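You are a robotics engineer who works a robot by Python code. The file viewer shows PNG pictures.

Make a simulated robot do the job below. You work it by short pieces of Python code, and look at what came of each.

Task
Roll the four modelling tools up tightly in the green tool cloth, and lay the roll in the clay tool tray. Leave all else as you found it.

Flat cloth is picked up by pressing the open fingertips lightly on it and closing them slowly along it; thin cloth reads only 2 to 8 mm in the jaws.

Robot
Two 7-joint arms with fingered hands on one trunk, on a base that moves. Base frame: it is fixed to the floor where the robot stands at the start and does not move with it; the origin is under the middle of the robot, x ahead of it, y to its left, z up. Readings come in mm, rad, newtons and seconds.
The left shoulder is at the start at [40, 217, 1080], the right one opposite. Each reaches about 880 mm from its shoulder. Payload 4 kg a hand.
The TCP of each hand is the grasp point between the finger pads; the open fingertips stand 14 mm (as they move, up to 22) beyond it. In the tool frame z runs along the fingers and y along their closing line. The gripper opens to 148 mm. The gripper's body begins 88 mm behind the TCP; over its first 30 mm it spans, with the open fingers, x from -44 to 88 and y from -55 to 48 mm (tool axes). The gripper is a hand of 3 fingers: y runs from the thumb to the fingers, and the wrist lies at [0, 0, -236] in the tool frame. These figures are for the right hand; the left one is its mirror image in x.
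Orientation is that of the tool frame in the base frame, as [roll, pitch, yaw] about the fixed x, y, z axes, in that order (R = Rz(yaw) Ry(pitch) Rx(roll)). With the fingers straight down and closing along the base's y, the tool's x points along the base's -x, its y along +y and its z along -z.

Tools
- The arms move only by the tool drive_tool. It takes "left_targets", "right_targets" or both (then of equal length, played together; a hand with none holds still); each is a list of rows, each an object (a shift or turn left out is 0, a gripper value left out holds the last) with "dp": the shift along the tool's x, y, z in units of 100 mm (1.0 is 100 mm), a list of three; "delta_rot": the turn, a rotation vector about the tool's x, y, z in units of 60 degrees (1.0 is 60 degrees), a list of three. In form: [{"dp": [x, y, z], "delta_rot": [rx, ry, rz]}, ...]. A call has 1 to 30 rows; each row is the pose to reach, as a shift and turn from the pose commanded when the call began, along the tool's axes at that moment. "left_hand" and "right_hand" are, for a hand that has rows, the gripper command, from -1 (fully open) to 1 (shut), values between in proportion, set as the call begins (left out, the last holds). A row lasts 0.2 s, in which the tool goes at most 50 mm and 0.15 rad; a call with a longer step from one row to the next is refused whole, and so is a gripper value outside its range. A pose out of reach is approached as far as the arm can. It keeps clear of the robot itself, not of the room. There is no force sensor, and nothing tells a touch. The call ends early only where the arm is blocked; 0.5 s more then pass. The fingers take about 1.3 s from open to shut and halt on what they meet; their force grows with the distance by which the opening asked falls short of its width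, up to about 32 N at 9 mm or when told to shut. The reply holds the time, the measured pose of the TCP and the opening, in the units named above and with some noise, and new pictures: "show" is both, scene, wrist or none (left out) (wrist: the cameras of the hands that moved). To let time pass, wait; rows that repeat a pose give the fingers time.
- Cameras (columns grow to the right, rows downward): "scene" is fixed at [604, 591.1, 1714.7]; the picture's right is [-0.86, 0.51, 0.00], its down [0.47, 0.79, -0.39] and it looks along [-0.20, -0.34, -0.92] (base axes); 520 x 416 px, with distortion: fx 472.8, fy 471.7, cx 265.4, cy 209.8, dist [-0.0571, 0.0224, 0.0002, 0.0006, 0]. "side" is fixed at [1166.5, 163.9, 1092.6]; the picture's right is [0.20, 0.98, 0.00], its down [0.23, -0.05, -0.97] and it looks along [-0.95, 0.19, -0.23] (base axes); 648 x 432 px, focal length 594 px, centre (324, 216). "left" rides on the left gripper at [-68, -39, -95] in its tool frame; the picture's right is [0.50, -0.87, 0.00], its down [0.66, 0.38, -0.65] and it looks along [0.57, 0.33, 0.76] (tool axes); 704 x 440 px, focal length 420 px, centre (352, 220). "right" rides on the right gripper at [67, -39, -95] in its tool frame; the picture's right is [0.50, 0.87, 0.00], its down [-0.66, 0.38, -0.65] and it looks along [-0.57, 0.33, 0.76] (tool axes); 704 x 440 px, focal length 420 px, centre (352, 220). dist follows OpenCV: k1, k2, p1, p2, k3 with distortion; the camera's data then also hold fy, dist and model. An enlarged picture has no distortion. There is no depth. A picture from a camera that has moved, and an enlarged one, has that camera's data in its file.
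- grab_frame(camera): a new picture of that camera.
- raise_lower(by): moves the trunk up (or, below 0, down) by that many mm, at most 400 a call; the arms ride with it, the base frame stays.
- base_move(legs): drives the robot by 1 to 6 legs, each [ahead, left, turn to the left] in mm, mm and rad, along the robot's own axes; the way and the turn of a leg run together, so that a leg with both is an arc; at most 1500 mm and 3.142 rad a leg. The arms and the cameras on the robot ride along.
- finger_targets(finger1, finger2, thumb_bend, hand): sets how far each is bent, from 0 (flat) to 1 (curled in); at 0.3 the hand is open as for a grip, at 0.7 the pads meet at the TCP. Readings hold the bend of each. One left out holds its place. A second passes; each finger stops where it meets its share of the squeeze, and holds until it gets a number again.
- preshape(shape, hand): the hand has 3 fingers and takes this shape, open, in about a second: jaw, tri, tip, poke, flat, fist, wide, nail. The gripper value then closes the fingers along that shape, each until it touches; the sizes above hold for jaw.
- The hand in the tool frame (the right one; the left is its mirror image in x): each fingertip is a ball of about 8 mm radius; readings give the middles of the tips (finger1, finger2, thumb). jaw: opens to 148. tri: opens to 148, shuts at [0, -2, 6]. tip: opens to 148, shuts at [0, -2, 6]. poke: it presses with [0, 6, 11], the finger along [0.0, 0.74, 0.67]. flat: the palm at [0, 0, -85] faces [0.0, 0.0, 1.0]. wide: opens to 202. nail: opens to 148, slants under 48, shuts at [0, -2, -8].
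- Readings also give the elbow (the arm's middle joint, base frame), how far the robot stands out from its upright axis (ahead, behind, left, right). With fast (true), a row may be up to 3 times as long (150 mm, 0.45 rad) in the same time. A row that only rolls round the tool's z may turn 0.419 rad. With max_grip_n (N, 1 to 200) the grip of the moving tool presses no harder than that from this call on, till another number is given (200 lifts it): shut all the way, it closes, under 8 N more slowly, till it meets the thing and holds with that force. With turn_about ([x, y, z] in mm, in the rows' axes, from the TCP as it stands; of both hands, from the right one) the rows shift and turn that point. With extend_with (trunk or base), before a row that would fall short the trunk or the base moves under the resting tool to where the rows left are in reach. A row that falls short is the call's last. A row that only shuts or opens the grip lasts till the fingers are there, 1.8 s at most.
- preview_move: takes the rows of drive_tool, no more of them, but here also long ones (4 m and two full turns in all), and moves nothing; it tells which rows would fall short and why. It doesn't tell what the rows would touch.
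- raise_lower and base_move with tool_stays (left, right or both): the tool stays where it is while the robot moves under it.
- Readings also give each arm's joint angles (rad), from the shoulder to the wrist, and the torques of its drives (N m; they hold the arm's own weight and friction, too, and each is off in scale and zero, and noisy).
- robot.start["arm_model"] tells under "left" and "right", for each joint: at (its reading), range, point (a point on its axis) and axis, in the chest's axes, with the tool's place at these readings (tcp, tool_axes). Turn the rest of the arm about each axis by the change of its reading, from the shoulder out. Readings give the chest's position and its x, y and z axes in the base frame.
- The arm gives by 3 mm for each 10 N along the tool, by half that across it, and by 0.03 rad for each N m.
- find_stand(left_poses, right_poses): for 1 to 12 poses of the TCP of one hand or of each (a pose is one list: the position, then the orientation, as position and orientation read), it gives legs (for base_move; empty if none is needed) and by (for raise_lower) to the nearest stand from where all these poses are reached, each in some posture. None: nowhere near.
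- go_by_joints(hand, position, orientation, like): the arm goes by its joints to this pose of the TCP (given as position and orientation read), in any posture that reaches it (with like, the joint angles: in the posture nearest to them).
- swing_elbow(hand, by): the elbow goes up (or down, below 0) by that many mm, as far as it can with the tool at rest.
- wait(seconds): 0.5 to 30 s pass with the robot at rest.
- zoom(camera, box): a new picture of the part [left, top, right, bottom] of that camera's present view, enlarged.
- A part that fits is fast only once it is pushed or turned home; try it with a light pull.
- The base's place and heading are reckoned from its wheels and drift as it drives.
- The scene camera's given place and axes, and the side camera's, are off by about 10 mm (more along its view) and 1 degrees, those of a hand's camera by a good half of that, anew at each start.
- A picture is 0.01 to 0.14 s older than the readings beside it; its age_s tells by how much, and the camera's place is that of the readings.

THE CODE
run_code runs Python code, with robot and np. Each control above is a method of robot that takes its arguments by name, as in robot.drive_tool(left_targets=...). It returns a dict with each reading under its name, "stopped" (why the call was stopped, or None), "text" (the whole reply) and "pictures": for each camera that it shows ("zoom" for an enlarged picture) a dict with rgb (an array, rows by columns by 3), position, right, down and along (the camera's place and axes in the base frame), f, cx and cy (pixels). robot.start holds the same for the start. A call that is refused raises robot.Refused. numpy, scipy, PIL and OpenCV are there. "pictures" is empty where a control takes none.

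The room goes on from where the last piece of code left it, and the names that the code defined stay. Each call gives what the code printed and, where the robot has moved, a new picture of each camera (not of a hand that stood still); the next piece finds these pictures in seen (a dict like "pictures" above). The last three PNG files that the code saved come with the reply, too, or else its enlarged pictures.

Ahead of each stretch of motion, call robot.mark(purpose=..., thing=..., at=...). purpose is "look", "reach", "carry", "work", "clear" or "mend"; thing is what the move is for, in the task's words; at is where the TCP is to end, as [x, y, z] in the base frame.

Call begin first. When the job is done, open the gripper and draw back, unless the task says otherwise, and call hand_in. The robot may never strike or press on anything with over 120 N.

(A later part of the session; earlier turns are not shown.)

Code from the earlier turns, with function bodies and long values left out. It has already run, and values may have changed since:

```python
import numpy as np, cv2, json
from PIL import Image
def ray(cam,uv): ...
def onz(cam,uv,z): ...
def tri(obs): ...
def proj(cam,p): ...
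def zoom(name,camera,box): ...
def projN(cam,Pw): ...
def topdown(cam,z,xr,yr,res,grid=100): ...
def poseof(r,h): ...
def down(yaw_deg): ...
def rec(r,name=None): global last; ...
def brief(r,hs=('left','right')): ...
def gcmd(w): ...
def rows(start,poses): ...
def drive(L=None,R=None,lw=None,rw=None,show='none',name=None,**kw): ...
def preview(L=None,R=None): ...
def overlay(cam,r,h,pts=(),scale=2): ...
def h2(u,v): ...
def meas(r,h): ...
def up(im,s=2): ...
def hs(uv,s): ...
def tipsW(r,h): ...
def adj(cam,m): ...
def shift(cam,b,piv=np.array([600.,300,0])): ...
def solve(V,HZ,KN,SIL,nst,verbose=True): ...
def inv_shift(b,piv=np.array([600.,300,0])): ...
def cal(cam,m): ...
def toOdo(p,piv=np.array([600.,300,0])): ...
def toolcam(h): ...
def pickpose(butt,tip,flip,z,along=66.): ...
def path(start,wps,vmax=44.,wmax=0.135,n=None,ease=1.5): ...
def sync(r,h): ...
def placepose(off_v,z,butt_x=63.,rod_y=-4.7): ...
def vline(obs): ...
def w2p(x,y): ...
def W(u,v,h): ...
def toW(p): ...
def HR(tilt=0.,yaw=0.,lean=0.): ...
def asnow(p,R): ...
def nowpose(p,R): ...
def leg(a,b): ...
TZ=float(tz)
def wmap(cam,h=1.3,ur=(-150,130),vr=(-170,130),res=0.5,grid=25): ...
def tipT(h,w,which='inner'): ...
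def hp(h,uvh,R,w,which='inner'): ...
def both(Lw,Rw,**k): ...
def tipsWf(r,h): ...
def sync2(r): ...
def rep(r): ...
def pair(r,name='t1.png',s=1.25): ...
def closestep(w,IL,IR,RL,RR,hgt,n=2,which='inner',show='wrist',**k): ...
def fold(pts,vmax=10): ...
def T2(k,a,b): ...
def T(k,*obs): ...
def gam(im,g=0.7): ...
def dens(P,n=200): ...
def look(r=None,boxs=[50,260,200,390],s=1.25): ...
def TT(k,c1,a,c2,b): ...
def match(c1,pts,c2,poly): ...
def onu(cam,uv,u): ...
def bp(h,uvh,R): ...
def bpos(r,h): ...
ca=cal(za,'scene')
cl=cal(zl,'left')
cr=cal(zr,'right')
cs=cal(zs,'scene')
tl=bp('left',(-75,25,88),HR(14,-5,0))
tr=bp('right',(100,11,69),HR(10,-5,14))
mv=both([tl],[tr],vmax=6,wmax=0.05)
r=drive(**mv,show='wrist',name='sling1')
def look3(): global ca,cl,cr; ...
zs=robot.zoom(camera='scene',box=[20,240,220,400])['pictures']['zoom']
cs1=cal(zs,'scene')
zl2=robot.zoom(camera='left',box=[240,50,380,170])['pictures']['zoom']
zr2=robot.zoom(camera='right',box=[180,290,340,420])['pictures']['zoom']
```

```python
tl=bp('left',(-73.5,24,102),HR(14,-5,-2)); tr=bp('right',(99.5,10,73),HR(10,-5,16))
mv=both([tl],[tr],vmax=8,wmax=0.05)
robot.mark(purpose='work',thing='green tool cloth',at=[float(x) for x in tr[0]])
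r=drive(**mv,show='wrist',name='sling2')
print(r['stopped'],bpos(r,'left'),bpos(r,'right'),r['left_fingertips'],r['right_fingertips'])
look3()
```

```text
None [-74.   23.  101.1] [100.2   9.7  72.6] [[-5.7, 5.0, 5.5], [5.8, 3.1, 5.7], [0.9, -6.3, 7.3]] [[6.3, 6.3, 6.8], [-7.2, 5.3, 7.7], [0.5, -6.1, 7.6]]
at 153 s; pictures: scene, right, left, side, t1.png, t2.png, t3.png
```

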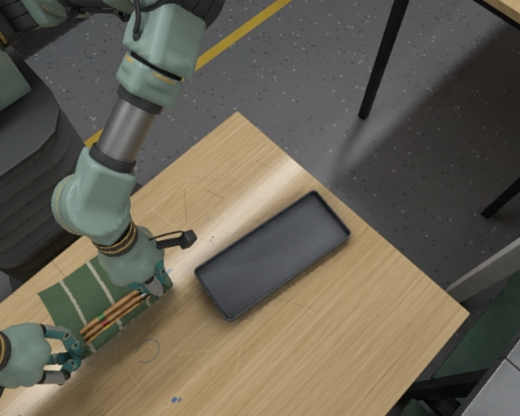

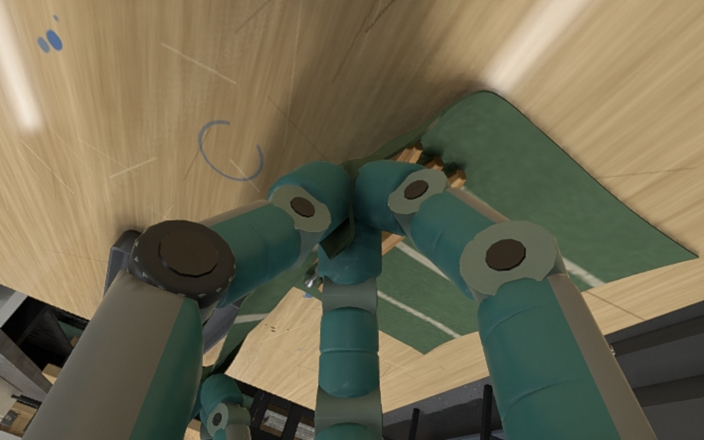

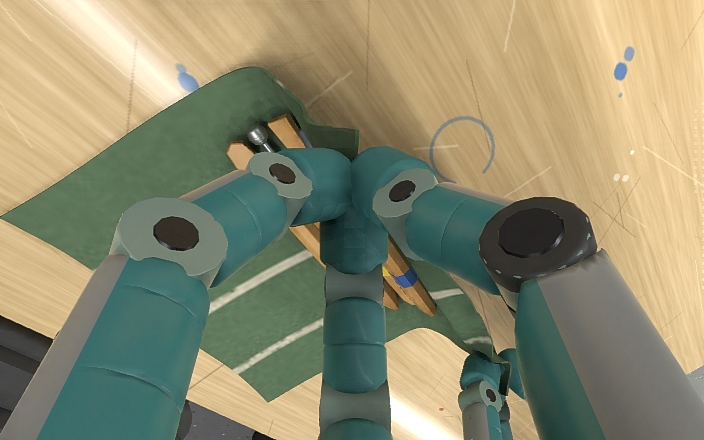

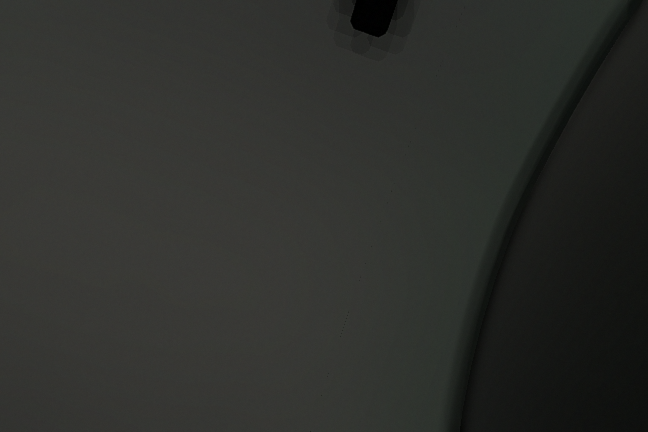

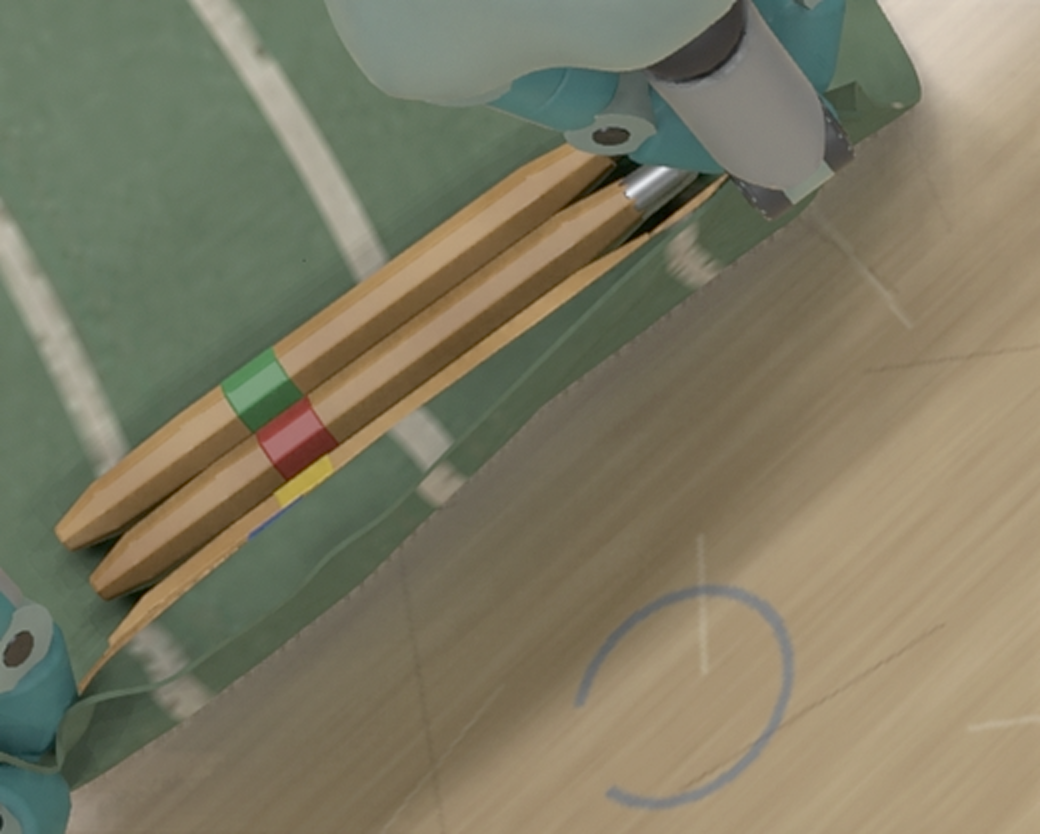

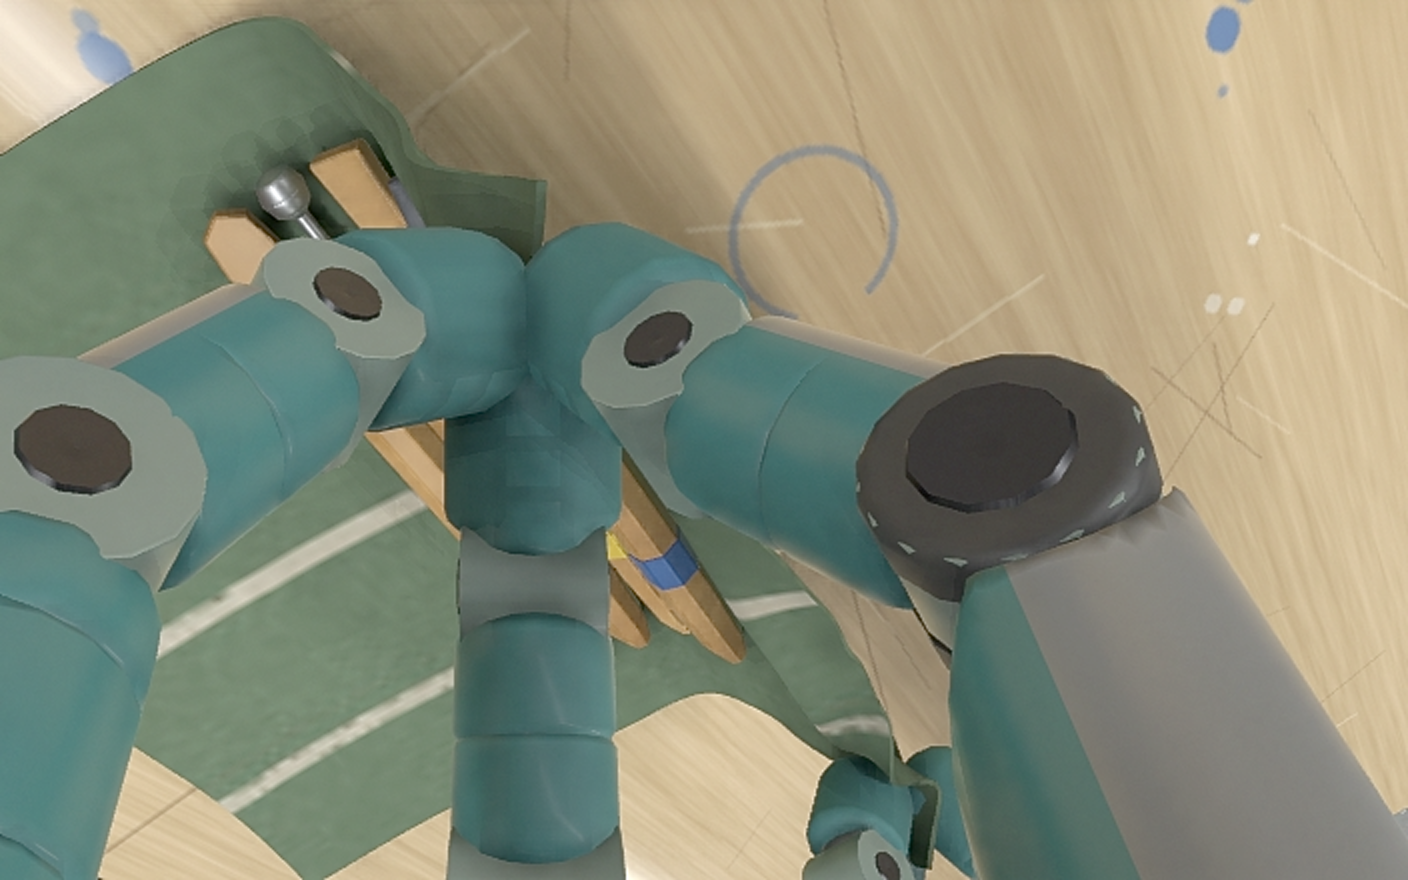

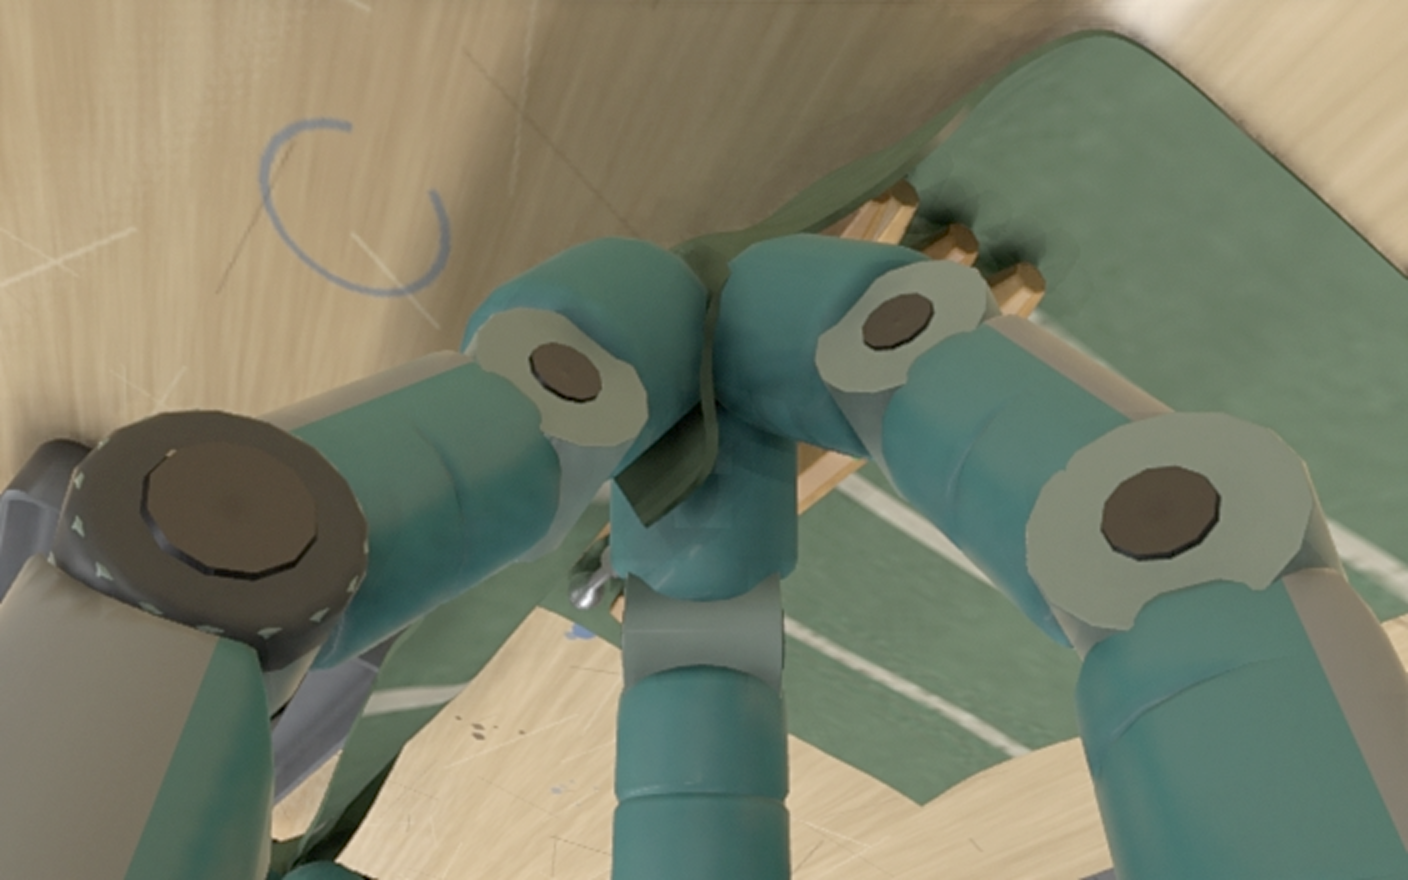

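```python
TT('mid stripe end',ca,(437,465),cl,(810,598)); TT('right stripe end',ca,(168,683),cl,(885,722))
TT('yel butt',cr,(902,195),cl,(685,628)); TT('red butt',ca,(100,590),cl,(640,640)); TT('red butt',ca,(100,590),cr,(962,240));TT('green butt',ca,(65,540),cr,(1030,280))
TT('ball',cl,(283,193),cr,(585,592))
for h in (8,14,20,26,32): print(h,'blue band',toW(onz(cl,h2(668,565),TZ+h)).round(1),'butt',toW(onz(cl,h2(737,655),TZ+h)).round(1),'tip',toW(onz(cl,h2(393,182),TZ+h)).round(1),'blade',toW(onz(cl,h2(338,153),TZ+h)).round(1),'scene blue band front',toW(onz(ca,h2(272,520),TZ+h)).round(1))
print('green tip',toW(onz(cl,h2(225,220),TZ+8)).round(1))
zl2=robot.zoom(camera='left',box=[250,70,390,170])['pictures']['zoom']
Image.fromarray(up(gam(zl2['rgb']),2)).save('t1.png')
zl3=robot.zoom(camera='left',box=[350,230,490,350])['pictures']['zoom']
Image.fromarray(up(gam(zl3['rgb']),2)).save('t2.png')
zr2=robot.zoom(camera='right',box=[360,110,490,200])['pictures']['zoom']
Image.fromarray(up(gam(zr2['rgb']),2)).save('t3.png')
```

```text
mid stripe end [ 9.7 27.  82. ] [0.1 0.1]
right stripe end [69.  20.8 71.2] [0. 0.]
yel butt [ 81.9 -13.2   8.7] [0.4 0.4]
red butt [ 79.7 -24.9   5.3] [0.2 0.2]
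red butt [ 79.2 -24.7   8.1] [1. 1.]
green butt [ 78.6 -37.3   8.4] [1. 1.]
ball [-76.8  -9.6   6.9] [0.9 0.9]
8 blue band [59.4 -4.3  8. ] butt [103.6  -7.8   8. ] tip [-65.5   8.5   8. ] blade [-76.5   4.4   8. ] scene blue band front [ 47.  -11.2   8. ]
14 blue band [53.3 -2.9 14. ] butt [96.2 -6.3 14. ] tip [-67.8   9.5  14. ] blade [-78.4   5.5  14. ] scene blue band front [46.2 -9.1 14. ]
20 blue band [47.2 -1.5 20. ] butt [88.7 -4.8 20. ] tip [-70.1  10.5  20. ] blade [-80.3   6.7  20. ] scene blue band front [45.4 -7.1 20. ]
26 blue band [41.1 -0.1 26. ] butt [81.3 -3.3 26. ] tip [-72.3  11.5  26. ] blade [-82.2   7.8  26. ] scene blue band front [44.6 -5.  26. ]
32 blue band [35.1  1.3 32. ] butt [73.9 -1.8 32. ] tip [-74.6  12.5  32. ] blade [-84.2   8.9  32. ] scene blue band front [43.8 -2.9 32. ]
green tip [-80.3 -20.    8. ]
at 153 s; pictures: t1.png, t2.png, t3.png
```

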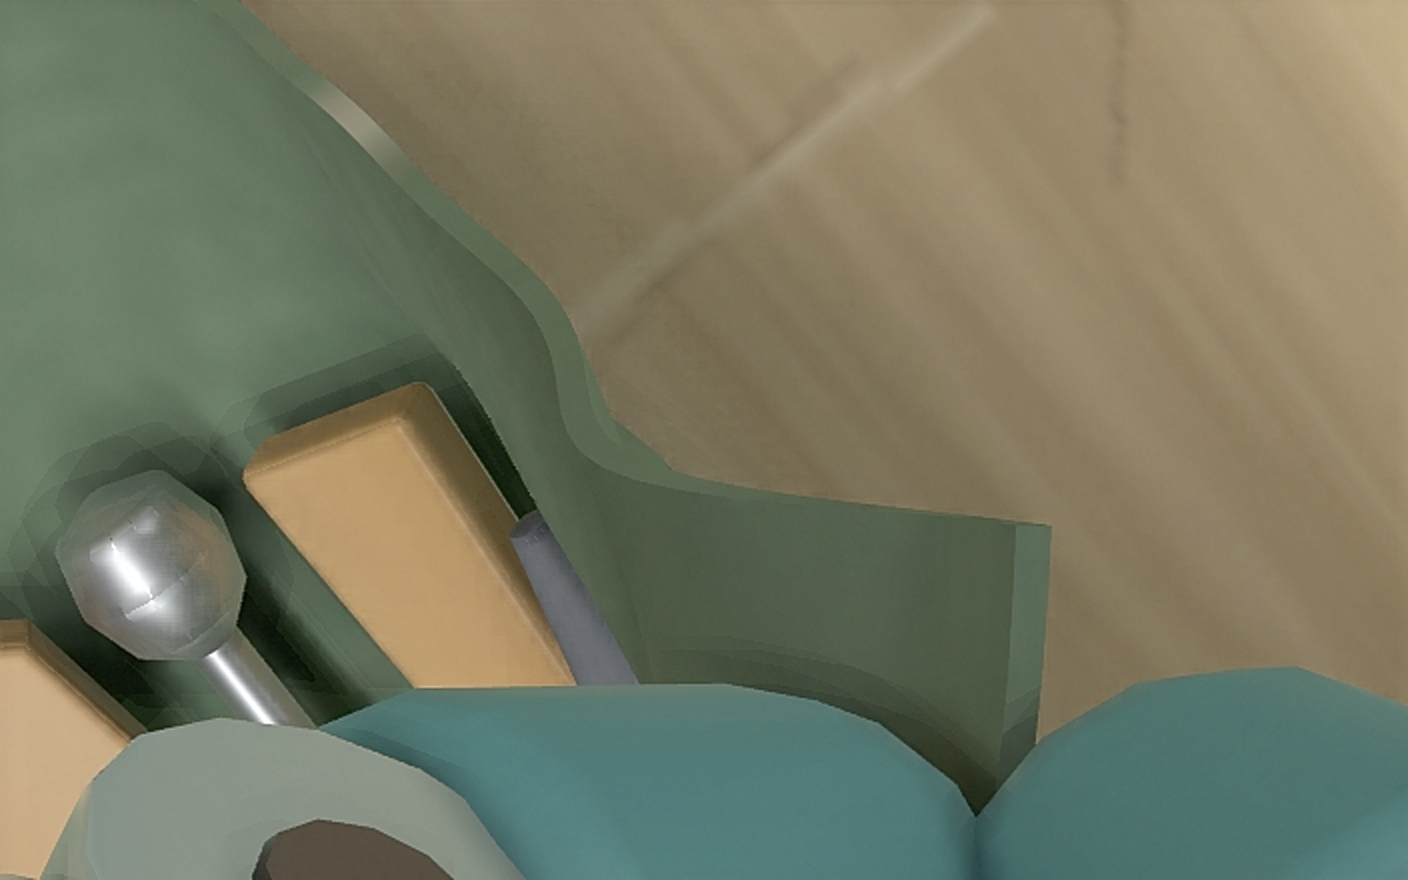

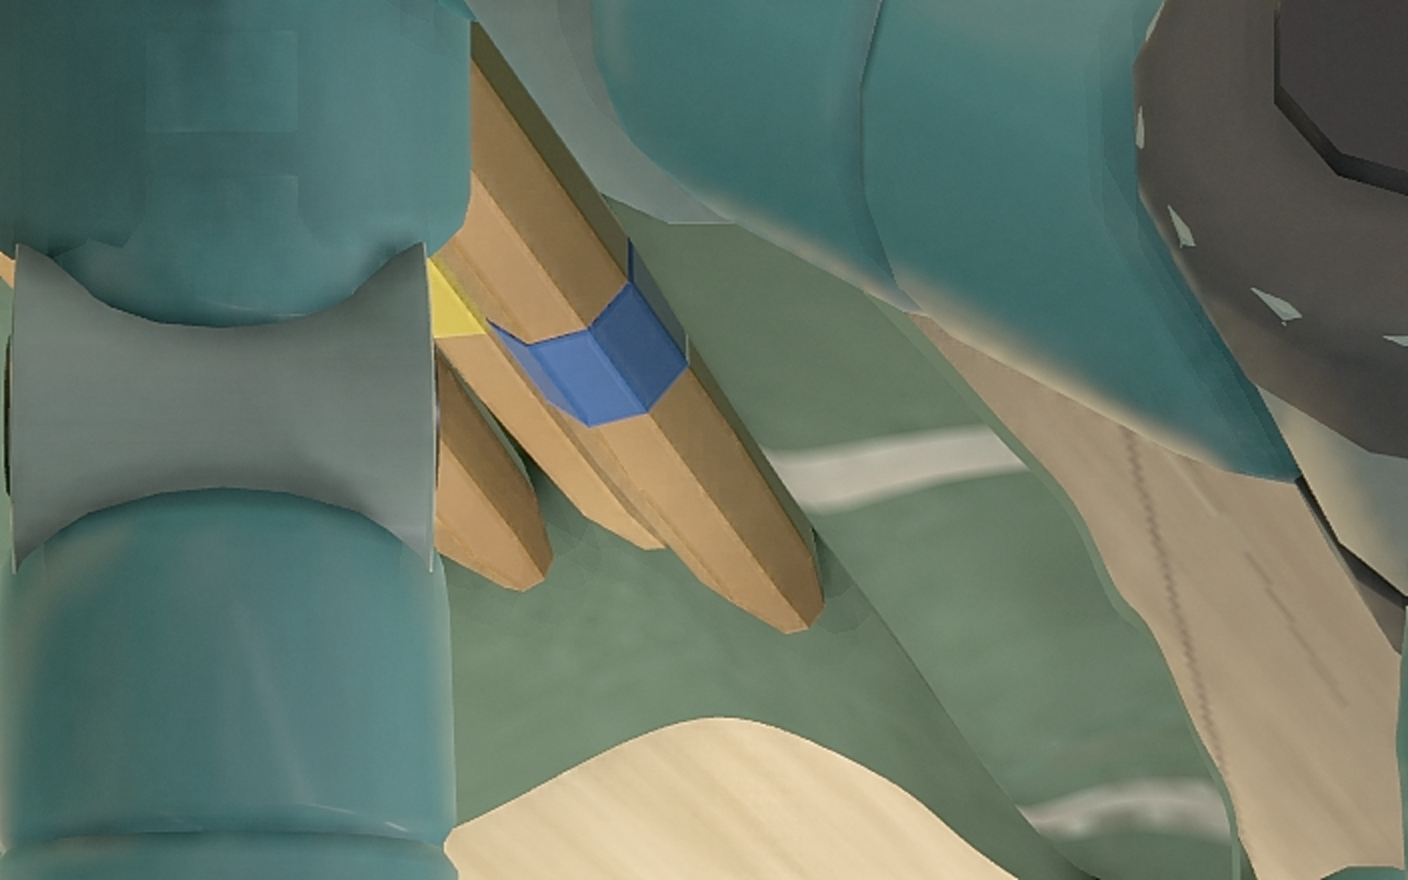

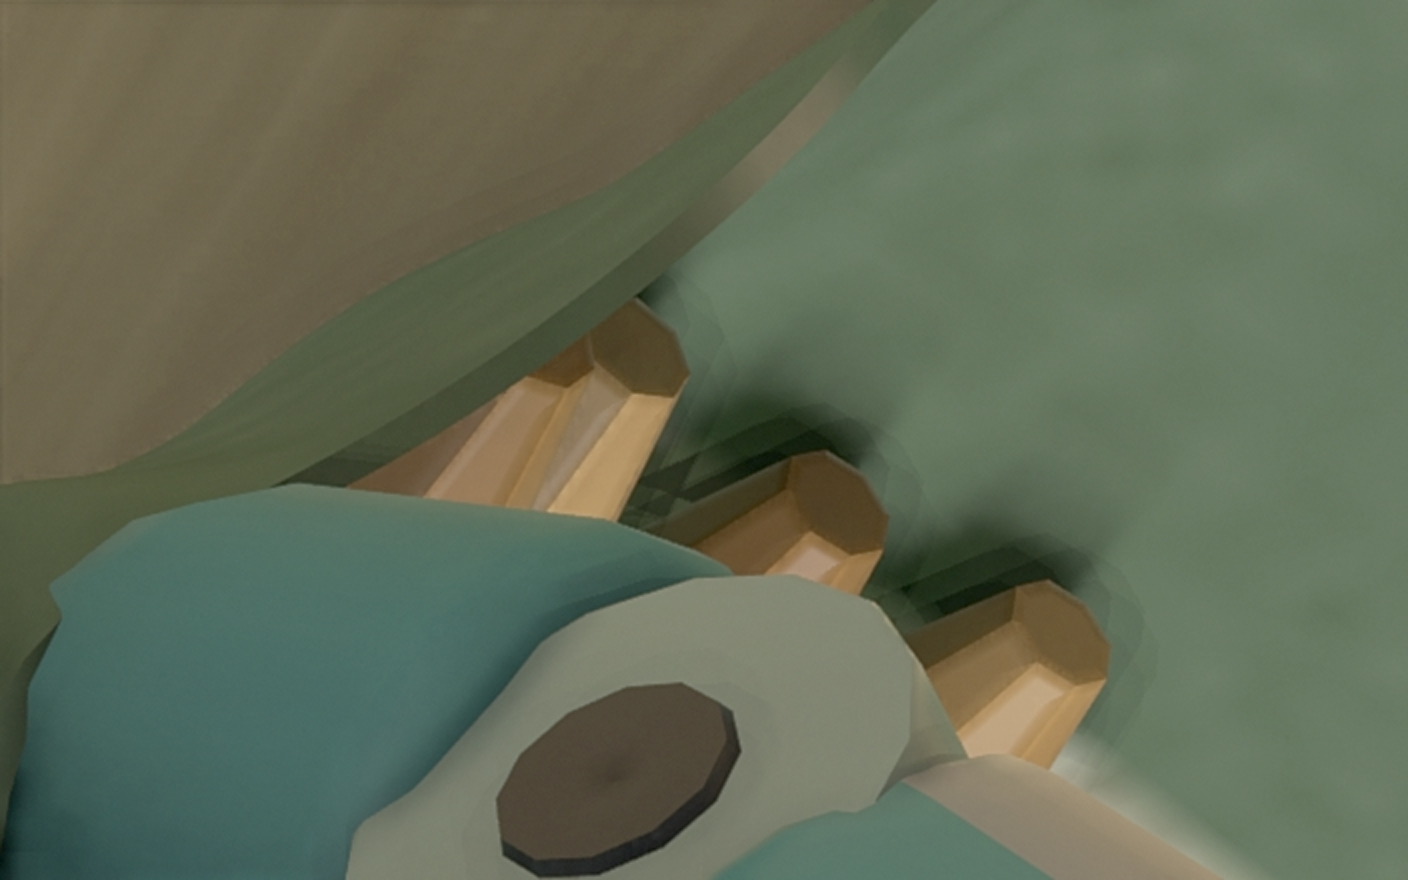

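```python
tl=bp('left',(-75,3,114),HR(14,-6,-2)); tr=bp('right',(97.5,-13,81),HR(12,-6,16))
mv=both([bp('left',(-74,15,109),HR(14,-5.5,-2)),tl],[bp('right',(98.8,0,78),HR(11,-5.5,16)),tr],vmax=7,wmax=0.05)
robot.mark(purpose='work',thing='green tool cloth',at=[float(x) for x in tr[0]])
r=drive(**mv,show='wrist',name='sling3')
print(r['stopped'],bpos(r,'left'),bpos(r,'right'),r['left_fingertips'],r['right_fingertips'])
look3()
```

```text
None [-74.9   2.7 115.1] [ 97.3 -12.7  81.2] [[-5.7, 5.0, 5.5], [5.8, 3.1, 5.7], [0.9, -6.3, 7.3]] [[6.3, 6.3, 6.8], [-7.2, 5.3, 7.7], [0.5, -6.1, 7.6]]
at 155 s; pictures: scene, right, left, side, t1.png, t2.png, t3.png
```

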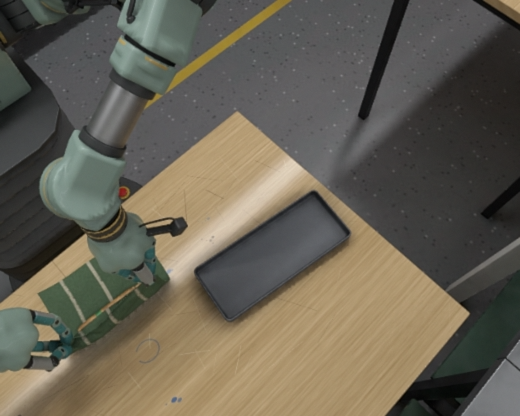

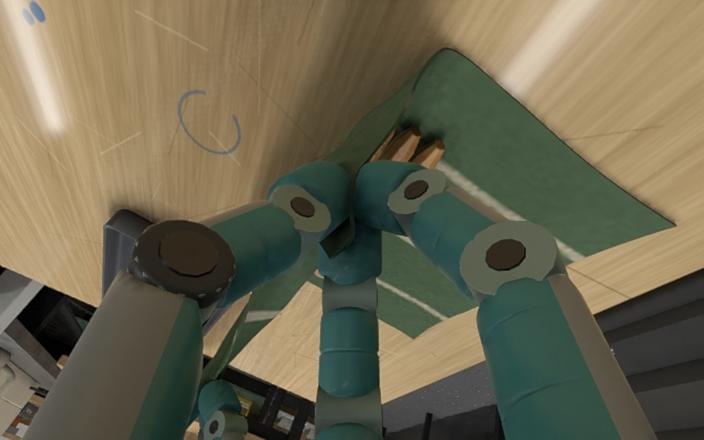

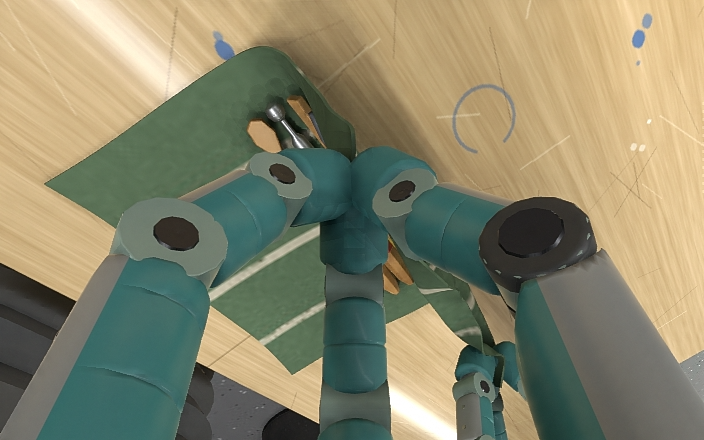

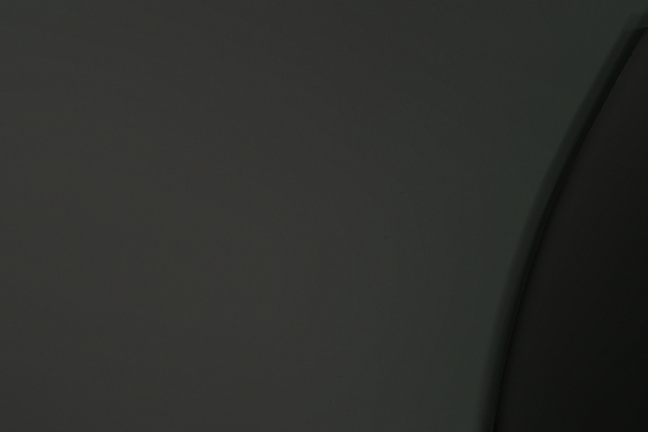

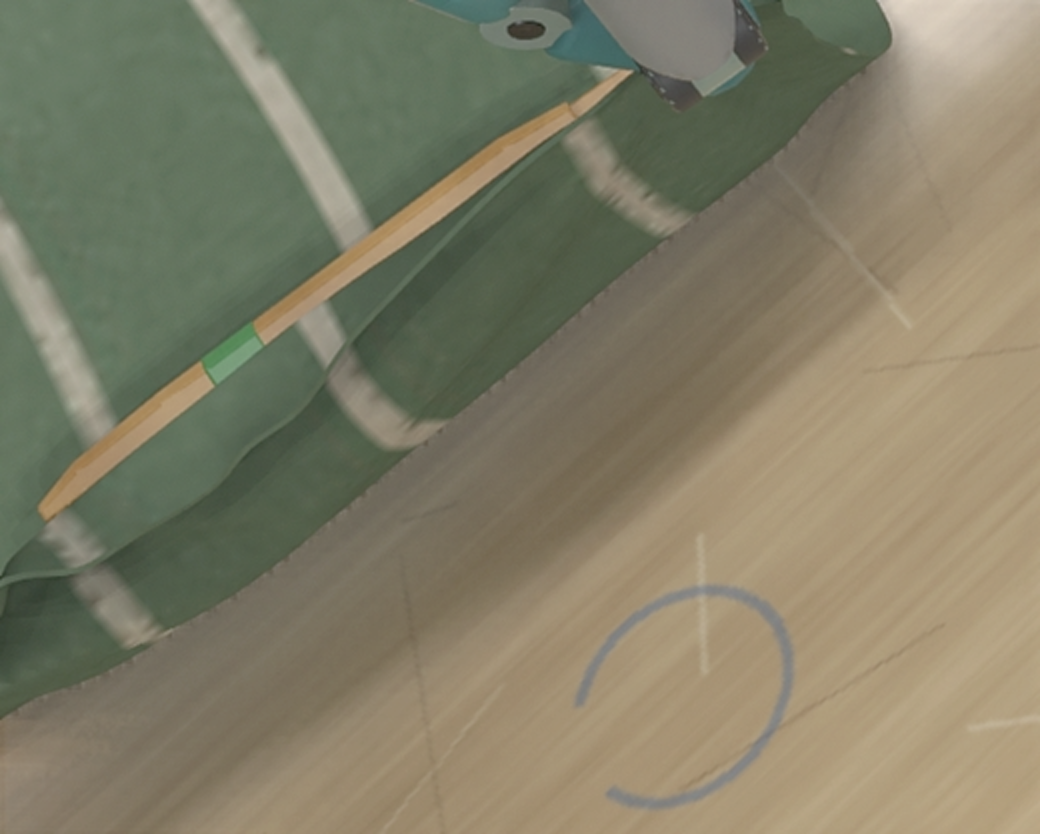

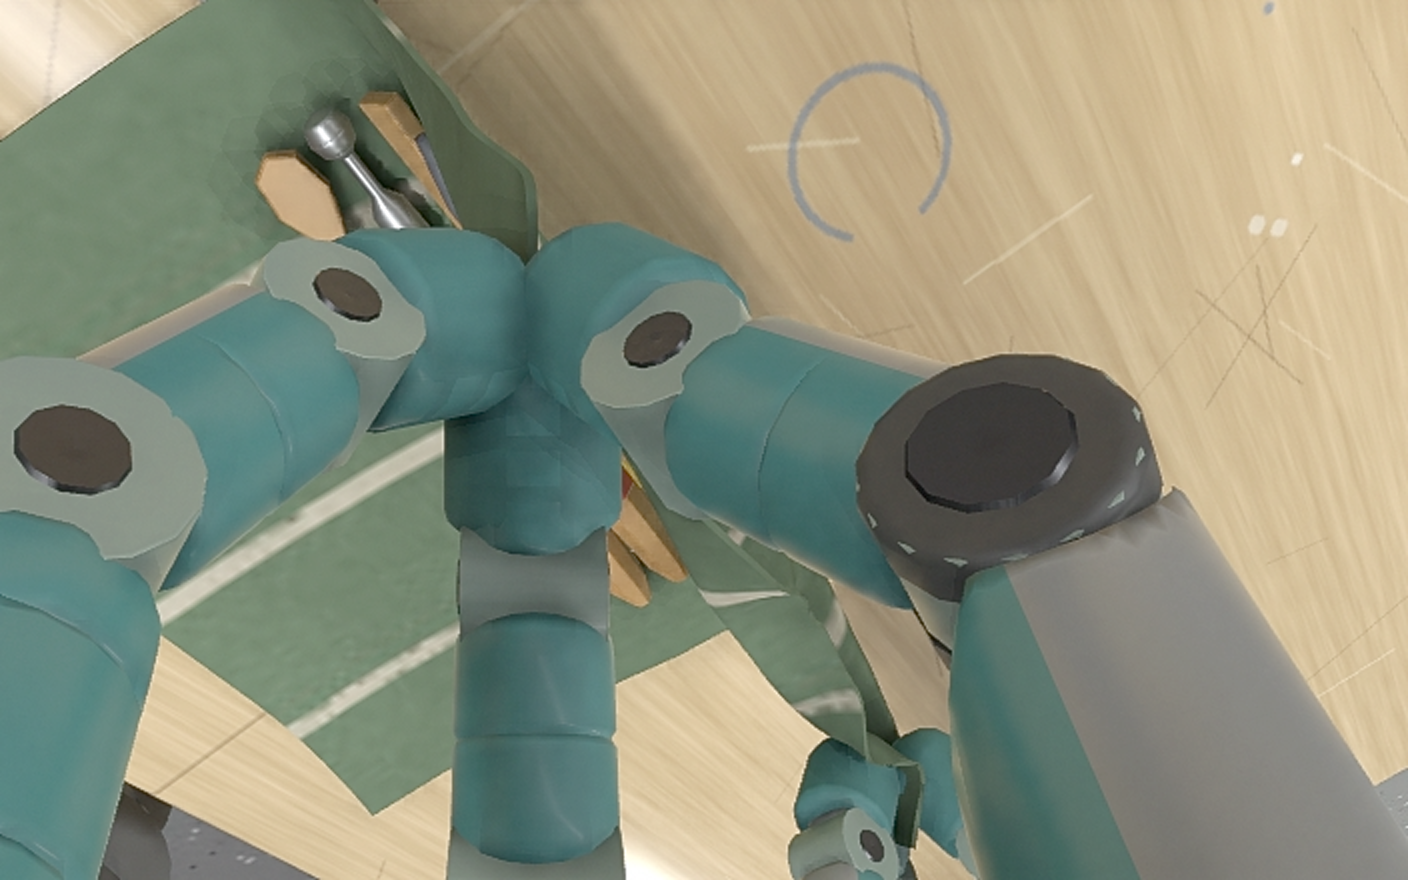

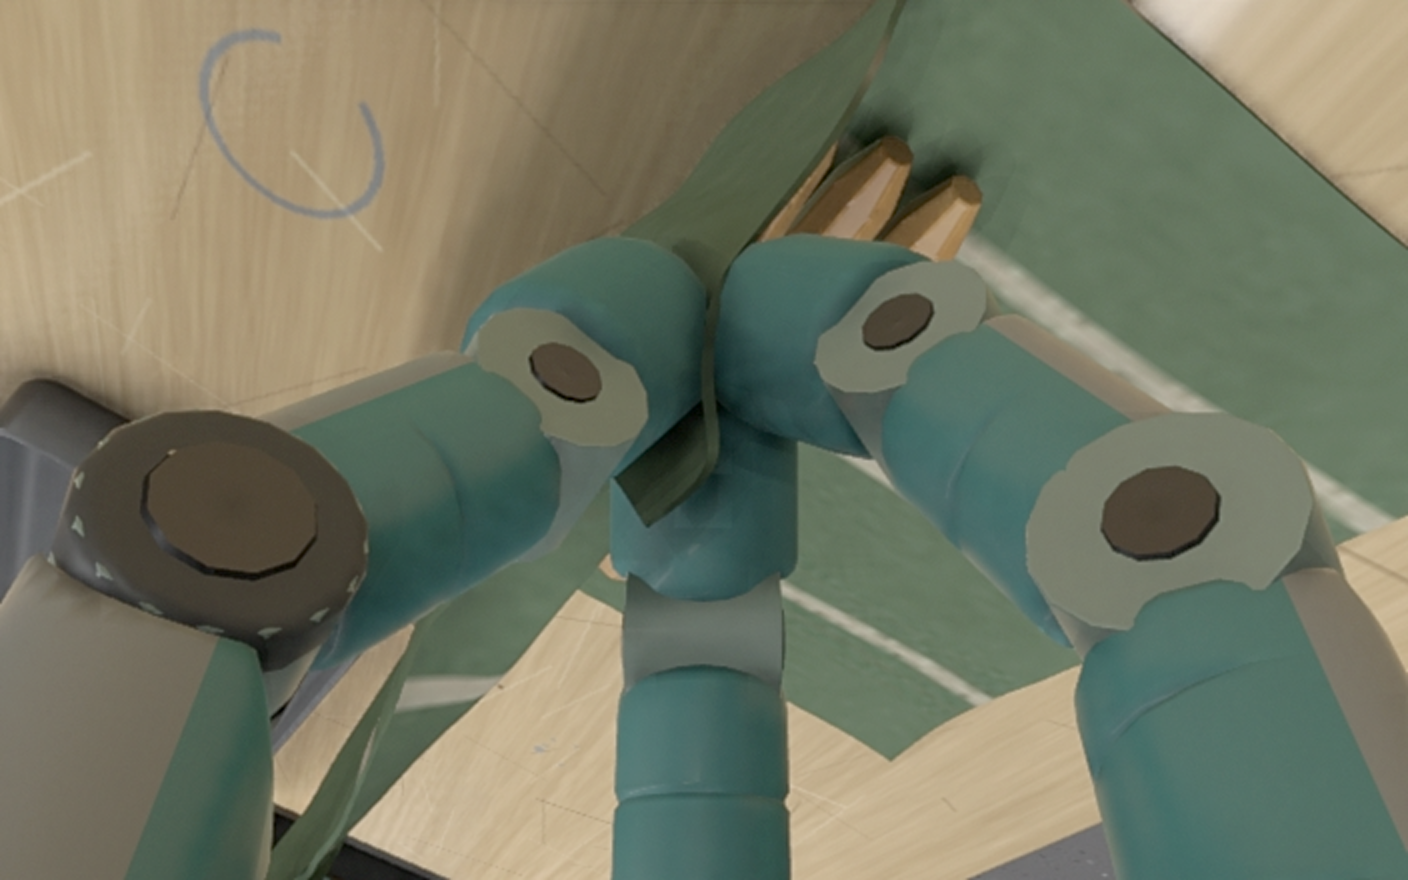

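```python
TT('red butt',cl,(678,573),cr,(895,152));TT('green butt',cl,(637,598),cr,(962,190))
print('ball',toW(onz(cl,h2(330,135),TZ+8)).round(1),'green tip',toW(onz(cl,h2(272,158),TZ+8)).round(1),'blade',toW(onz(cl,h2(380,100),TZ+8)).round(1))
for h in (14,18,22,26): print(h,'blue tip',toW(onz(cl,h2(420,137),TZ+h)).round(1),'rear outline',[toW(onz(ca,h2(*q),TZ+h)).round(0).tolist() for q in [(800,135),(680,228),(550,335),(425,440),(290,560),(150,642),(60,685)]])
zl2=robot.zoom(camera='left',box=[240,60,380,160])['pictures']['zoom']
Image.fromarray(up(gam(zl2['rgb']),2)).save('t1.png')
zr2=robot.zoom(camera='right',box=[320,40,500,180])['pictures']['zoom']
Image.fromarray(up(gam(zr2['rgb']),2)).save('t2.png')
zs=robot.zoom(camera='scene',box=[20,240,220,400])['pictures']['zoom']; cs1=cal(zs,'scene')
Image.fromarray(np.hstack([wmap(cs1,h=1.3),wmap(cal(r['pictures']['left'],'left'),h=7.5),wmap(cal(r['pictures']['right'],'right'),h=7.5)])).save('t3.png')
```

```text
red butt [ 77.1 -31.2   8.9] [0. 0.]
green butt [ 76.2 -44.    8.6] [0.6 0.6]
ball [-75.9 -18.9   8. ] green tip [-79.8 -30.5   8. ] blade [-74.8  -7.    8. ]
14 blue tip [-66.1  -5.1  14. ] rear outline [[-76.0, 3.0, 14.0], [-47.0, 1.0, 14.0], [-15.0, 0.0, 14.0], [15.0, -1.0, 14.0], [48.0, -0.0, 14.0], [77.0, -7.0, 14.0], [94.0, -12.0, 14.0]]
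18 blue tip [-67.6  -4.6  18. ] rear outline [[-76.0, 5.0, 18.0], [-47.0, 3.0, 18.0], [-15.0, 1.0, 18.0], [15.0, 1.0, 18.0], [48.0, 1.0, 18.0], [76.0, -5.0, 18.0], [93.0, -11.0, 18.0]]
22 blue tip [-69.   -4.1  22. ] rear outline [[-76.0, 6.0, 22.0], [-47.0, 4.0, 22.0], [-16.0, 3.0, 22.0], [15.0, 2.0, 22.0], [47.0, 2.0, 22.0], [76.0, -4.0, 22.0], [93.0, -9.0, 22.0]]
26 blue tip [-70.4  -3.6  26. ] rear outline [[-76.0, 7.0, 26.0], [-47.0, 5.0, 26.0], [-16.0, 4.0, 26.0], [14.0, 3.0, 26.0], [47.0, 4.0, 26.0], [75.0, -3.0, 26.0], [92.0, -8.0, 26.0]]
at 155 s; pictures: t1.png, t2.png, t3.png
```

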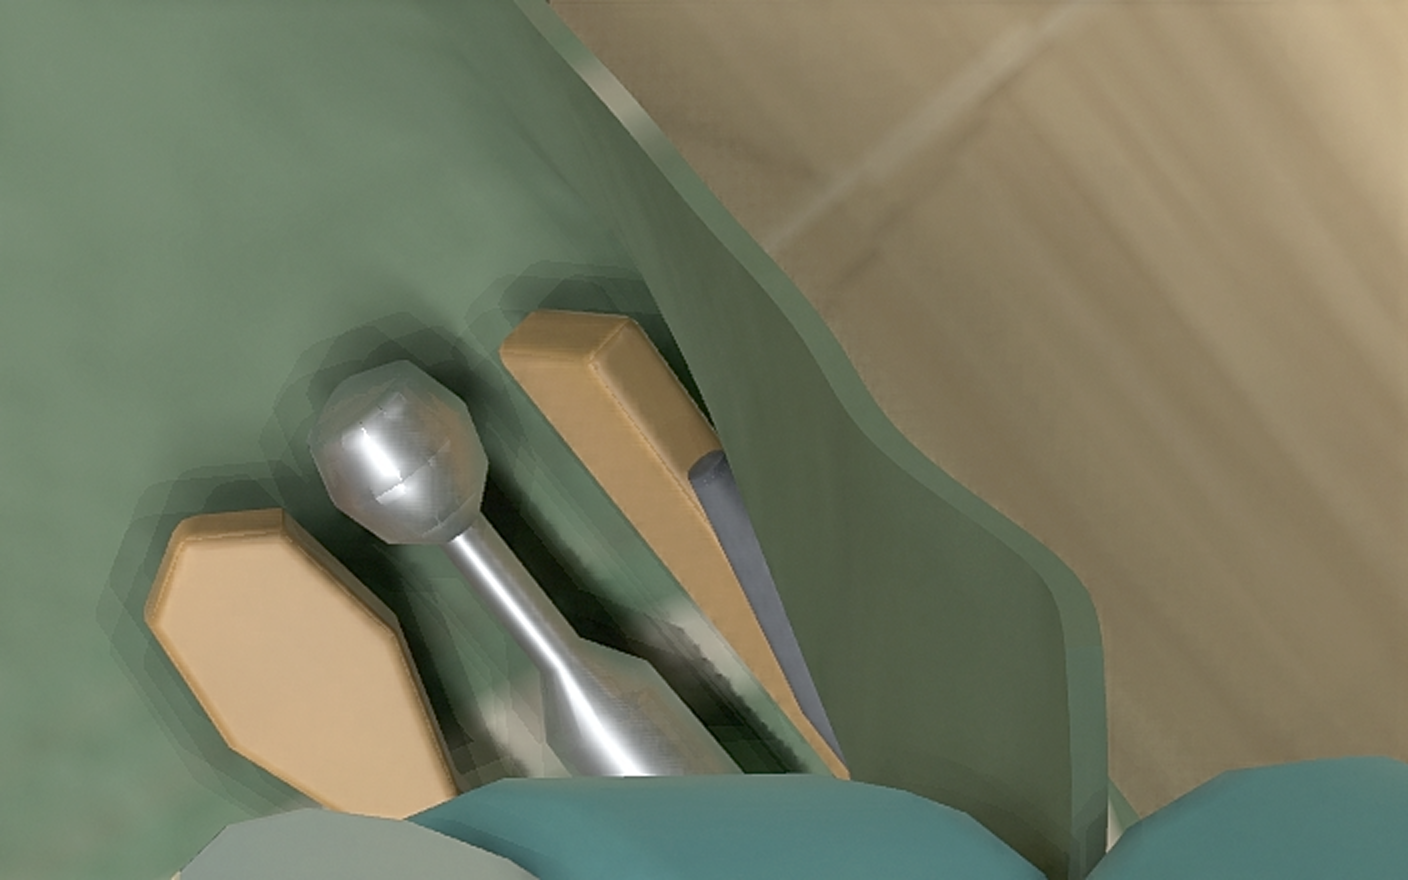

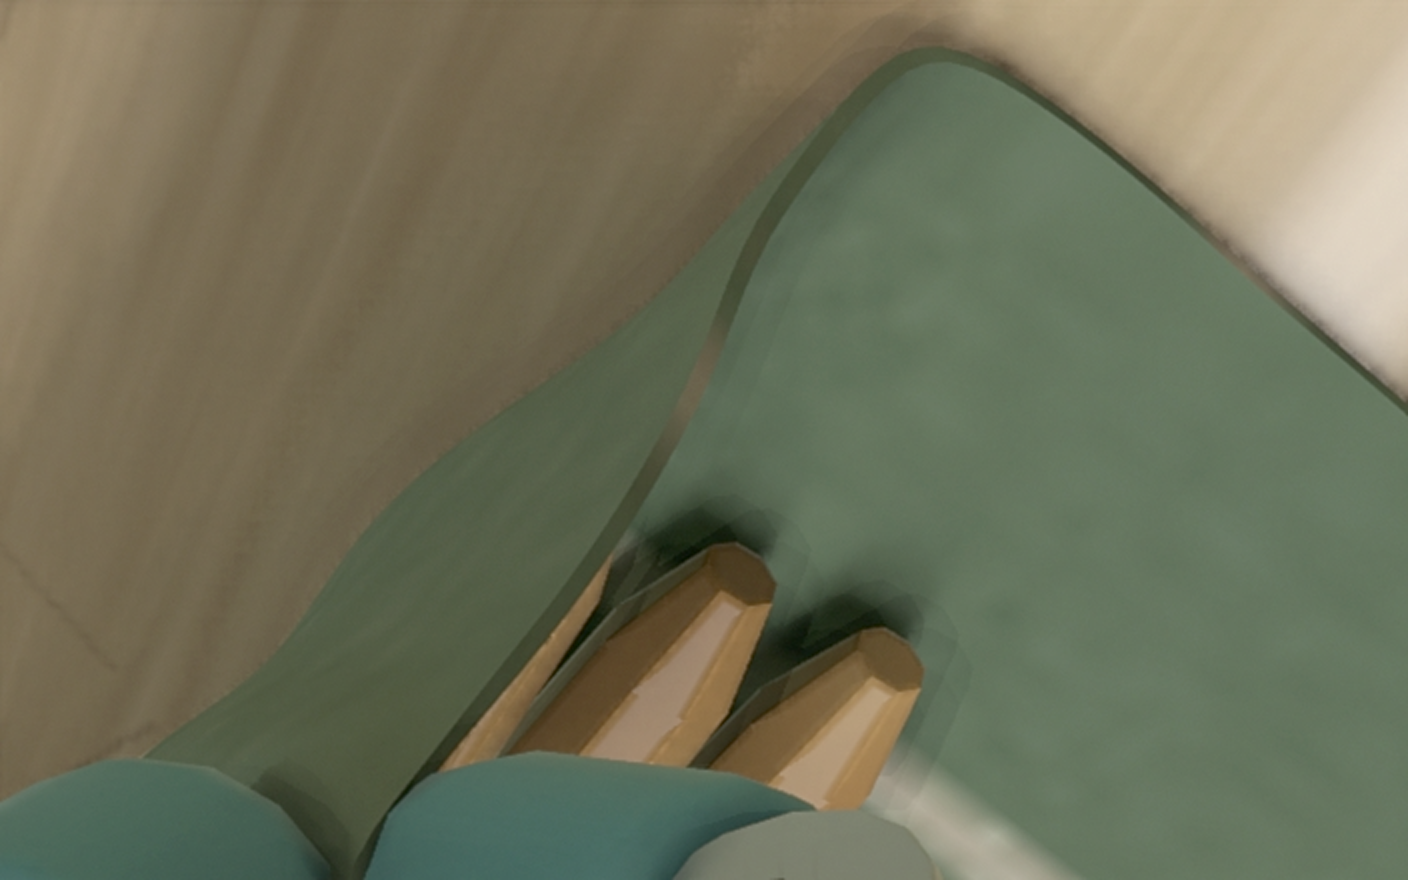

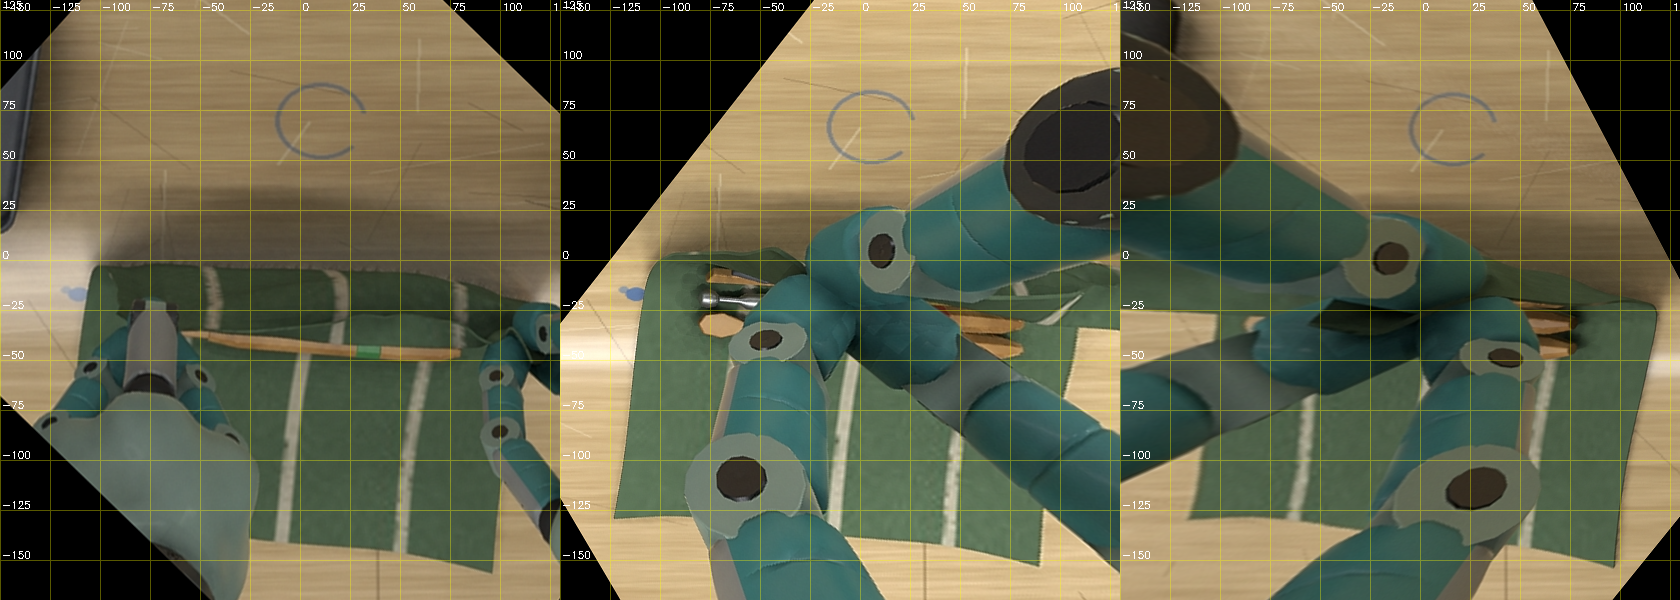

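```python
def invol(c,L0,th0,th,pull,vy,u0,v0,sk=0.096):
    t=np.radians(th); L=L0-7.15*np.radians(th-th0)+pull
    q=np.array(c)+7.15*np.array([np.sin(t),-np.cos(t)])+L*np.array([np.cos(t),np.sin(t)])
    v=vy+q[0]; return (u0+sk*(v-v0),v,q[1])
Lw=[];Rw=[]
for f in (0.25,0.5,0.75,1.0):
    a=invol((5.5,19.4),95.7,92,92+f*(152-92),4*f*f,-7,-75,3); b=invol((9.2,16.9),64.6,98,98+f*(152-98),7*f*f,-20.5,97.5,-13)
    print(np.round(a,1),np.round(b,1))
    Lw.append(bp('left',a,HR(14+16*f,-6,-2))); Rw.append(bp('right',b,HR(12+18*f,-6,16-6*f)))
mv=both(Lw,Rw,vmax=14,wmax=0.06)
pv=preview(**mv); print(len(mv['L']))
if 'every row is in reach' in pv['text']:
    robot.mark(purpose='work',thing='green tool cloth',at=[float(x) for x in Rw[-1][0]])
    r=drive(**mv,show='wrist',name='swing1')
    print(r['stopped'],bpos(r,'left'),bpos(r,'right'),r['left_fingertips'],r['right_fingertips'])
    C=look(r,boxs=[50,255,190,375])
```

```text
[-77.4 -22.2 111.5] [ 96.1 -27.9  78.5]
[-79.6 -44.7 102. ] [ 94.8 -41.6  72.6]
[-81.4 -64.2  87.6] [ 93.6 -54.1  64.3]
[-82.9 -79.6  69. ] [ 92.5 -65.2  53.7]
left hand would fall short: row 9 (row 9: joint 4 at its end (1 is at the shoulder); short by 5.0 mm and 0.017 rad; the last pose is in reach with the trunk moved by 50.0 mm; with extend_with the robot looks for a place from which the rows are in reach)
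left fingertips at the last pose, as now bent (base frame): [[656.0, 235.0, 917.0], [667.0, 238.0, 918.0], [661.0, 246.0, 922.0]]
right fingertips at the last pose, as now bent (base frame): [[836.0, 289.0, 898.0], [823.0, 289.0, 901.0], [830.0, 299.0, 905.0]]
9
at 155 s; pictures: scene, side
```

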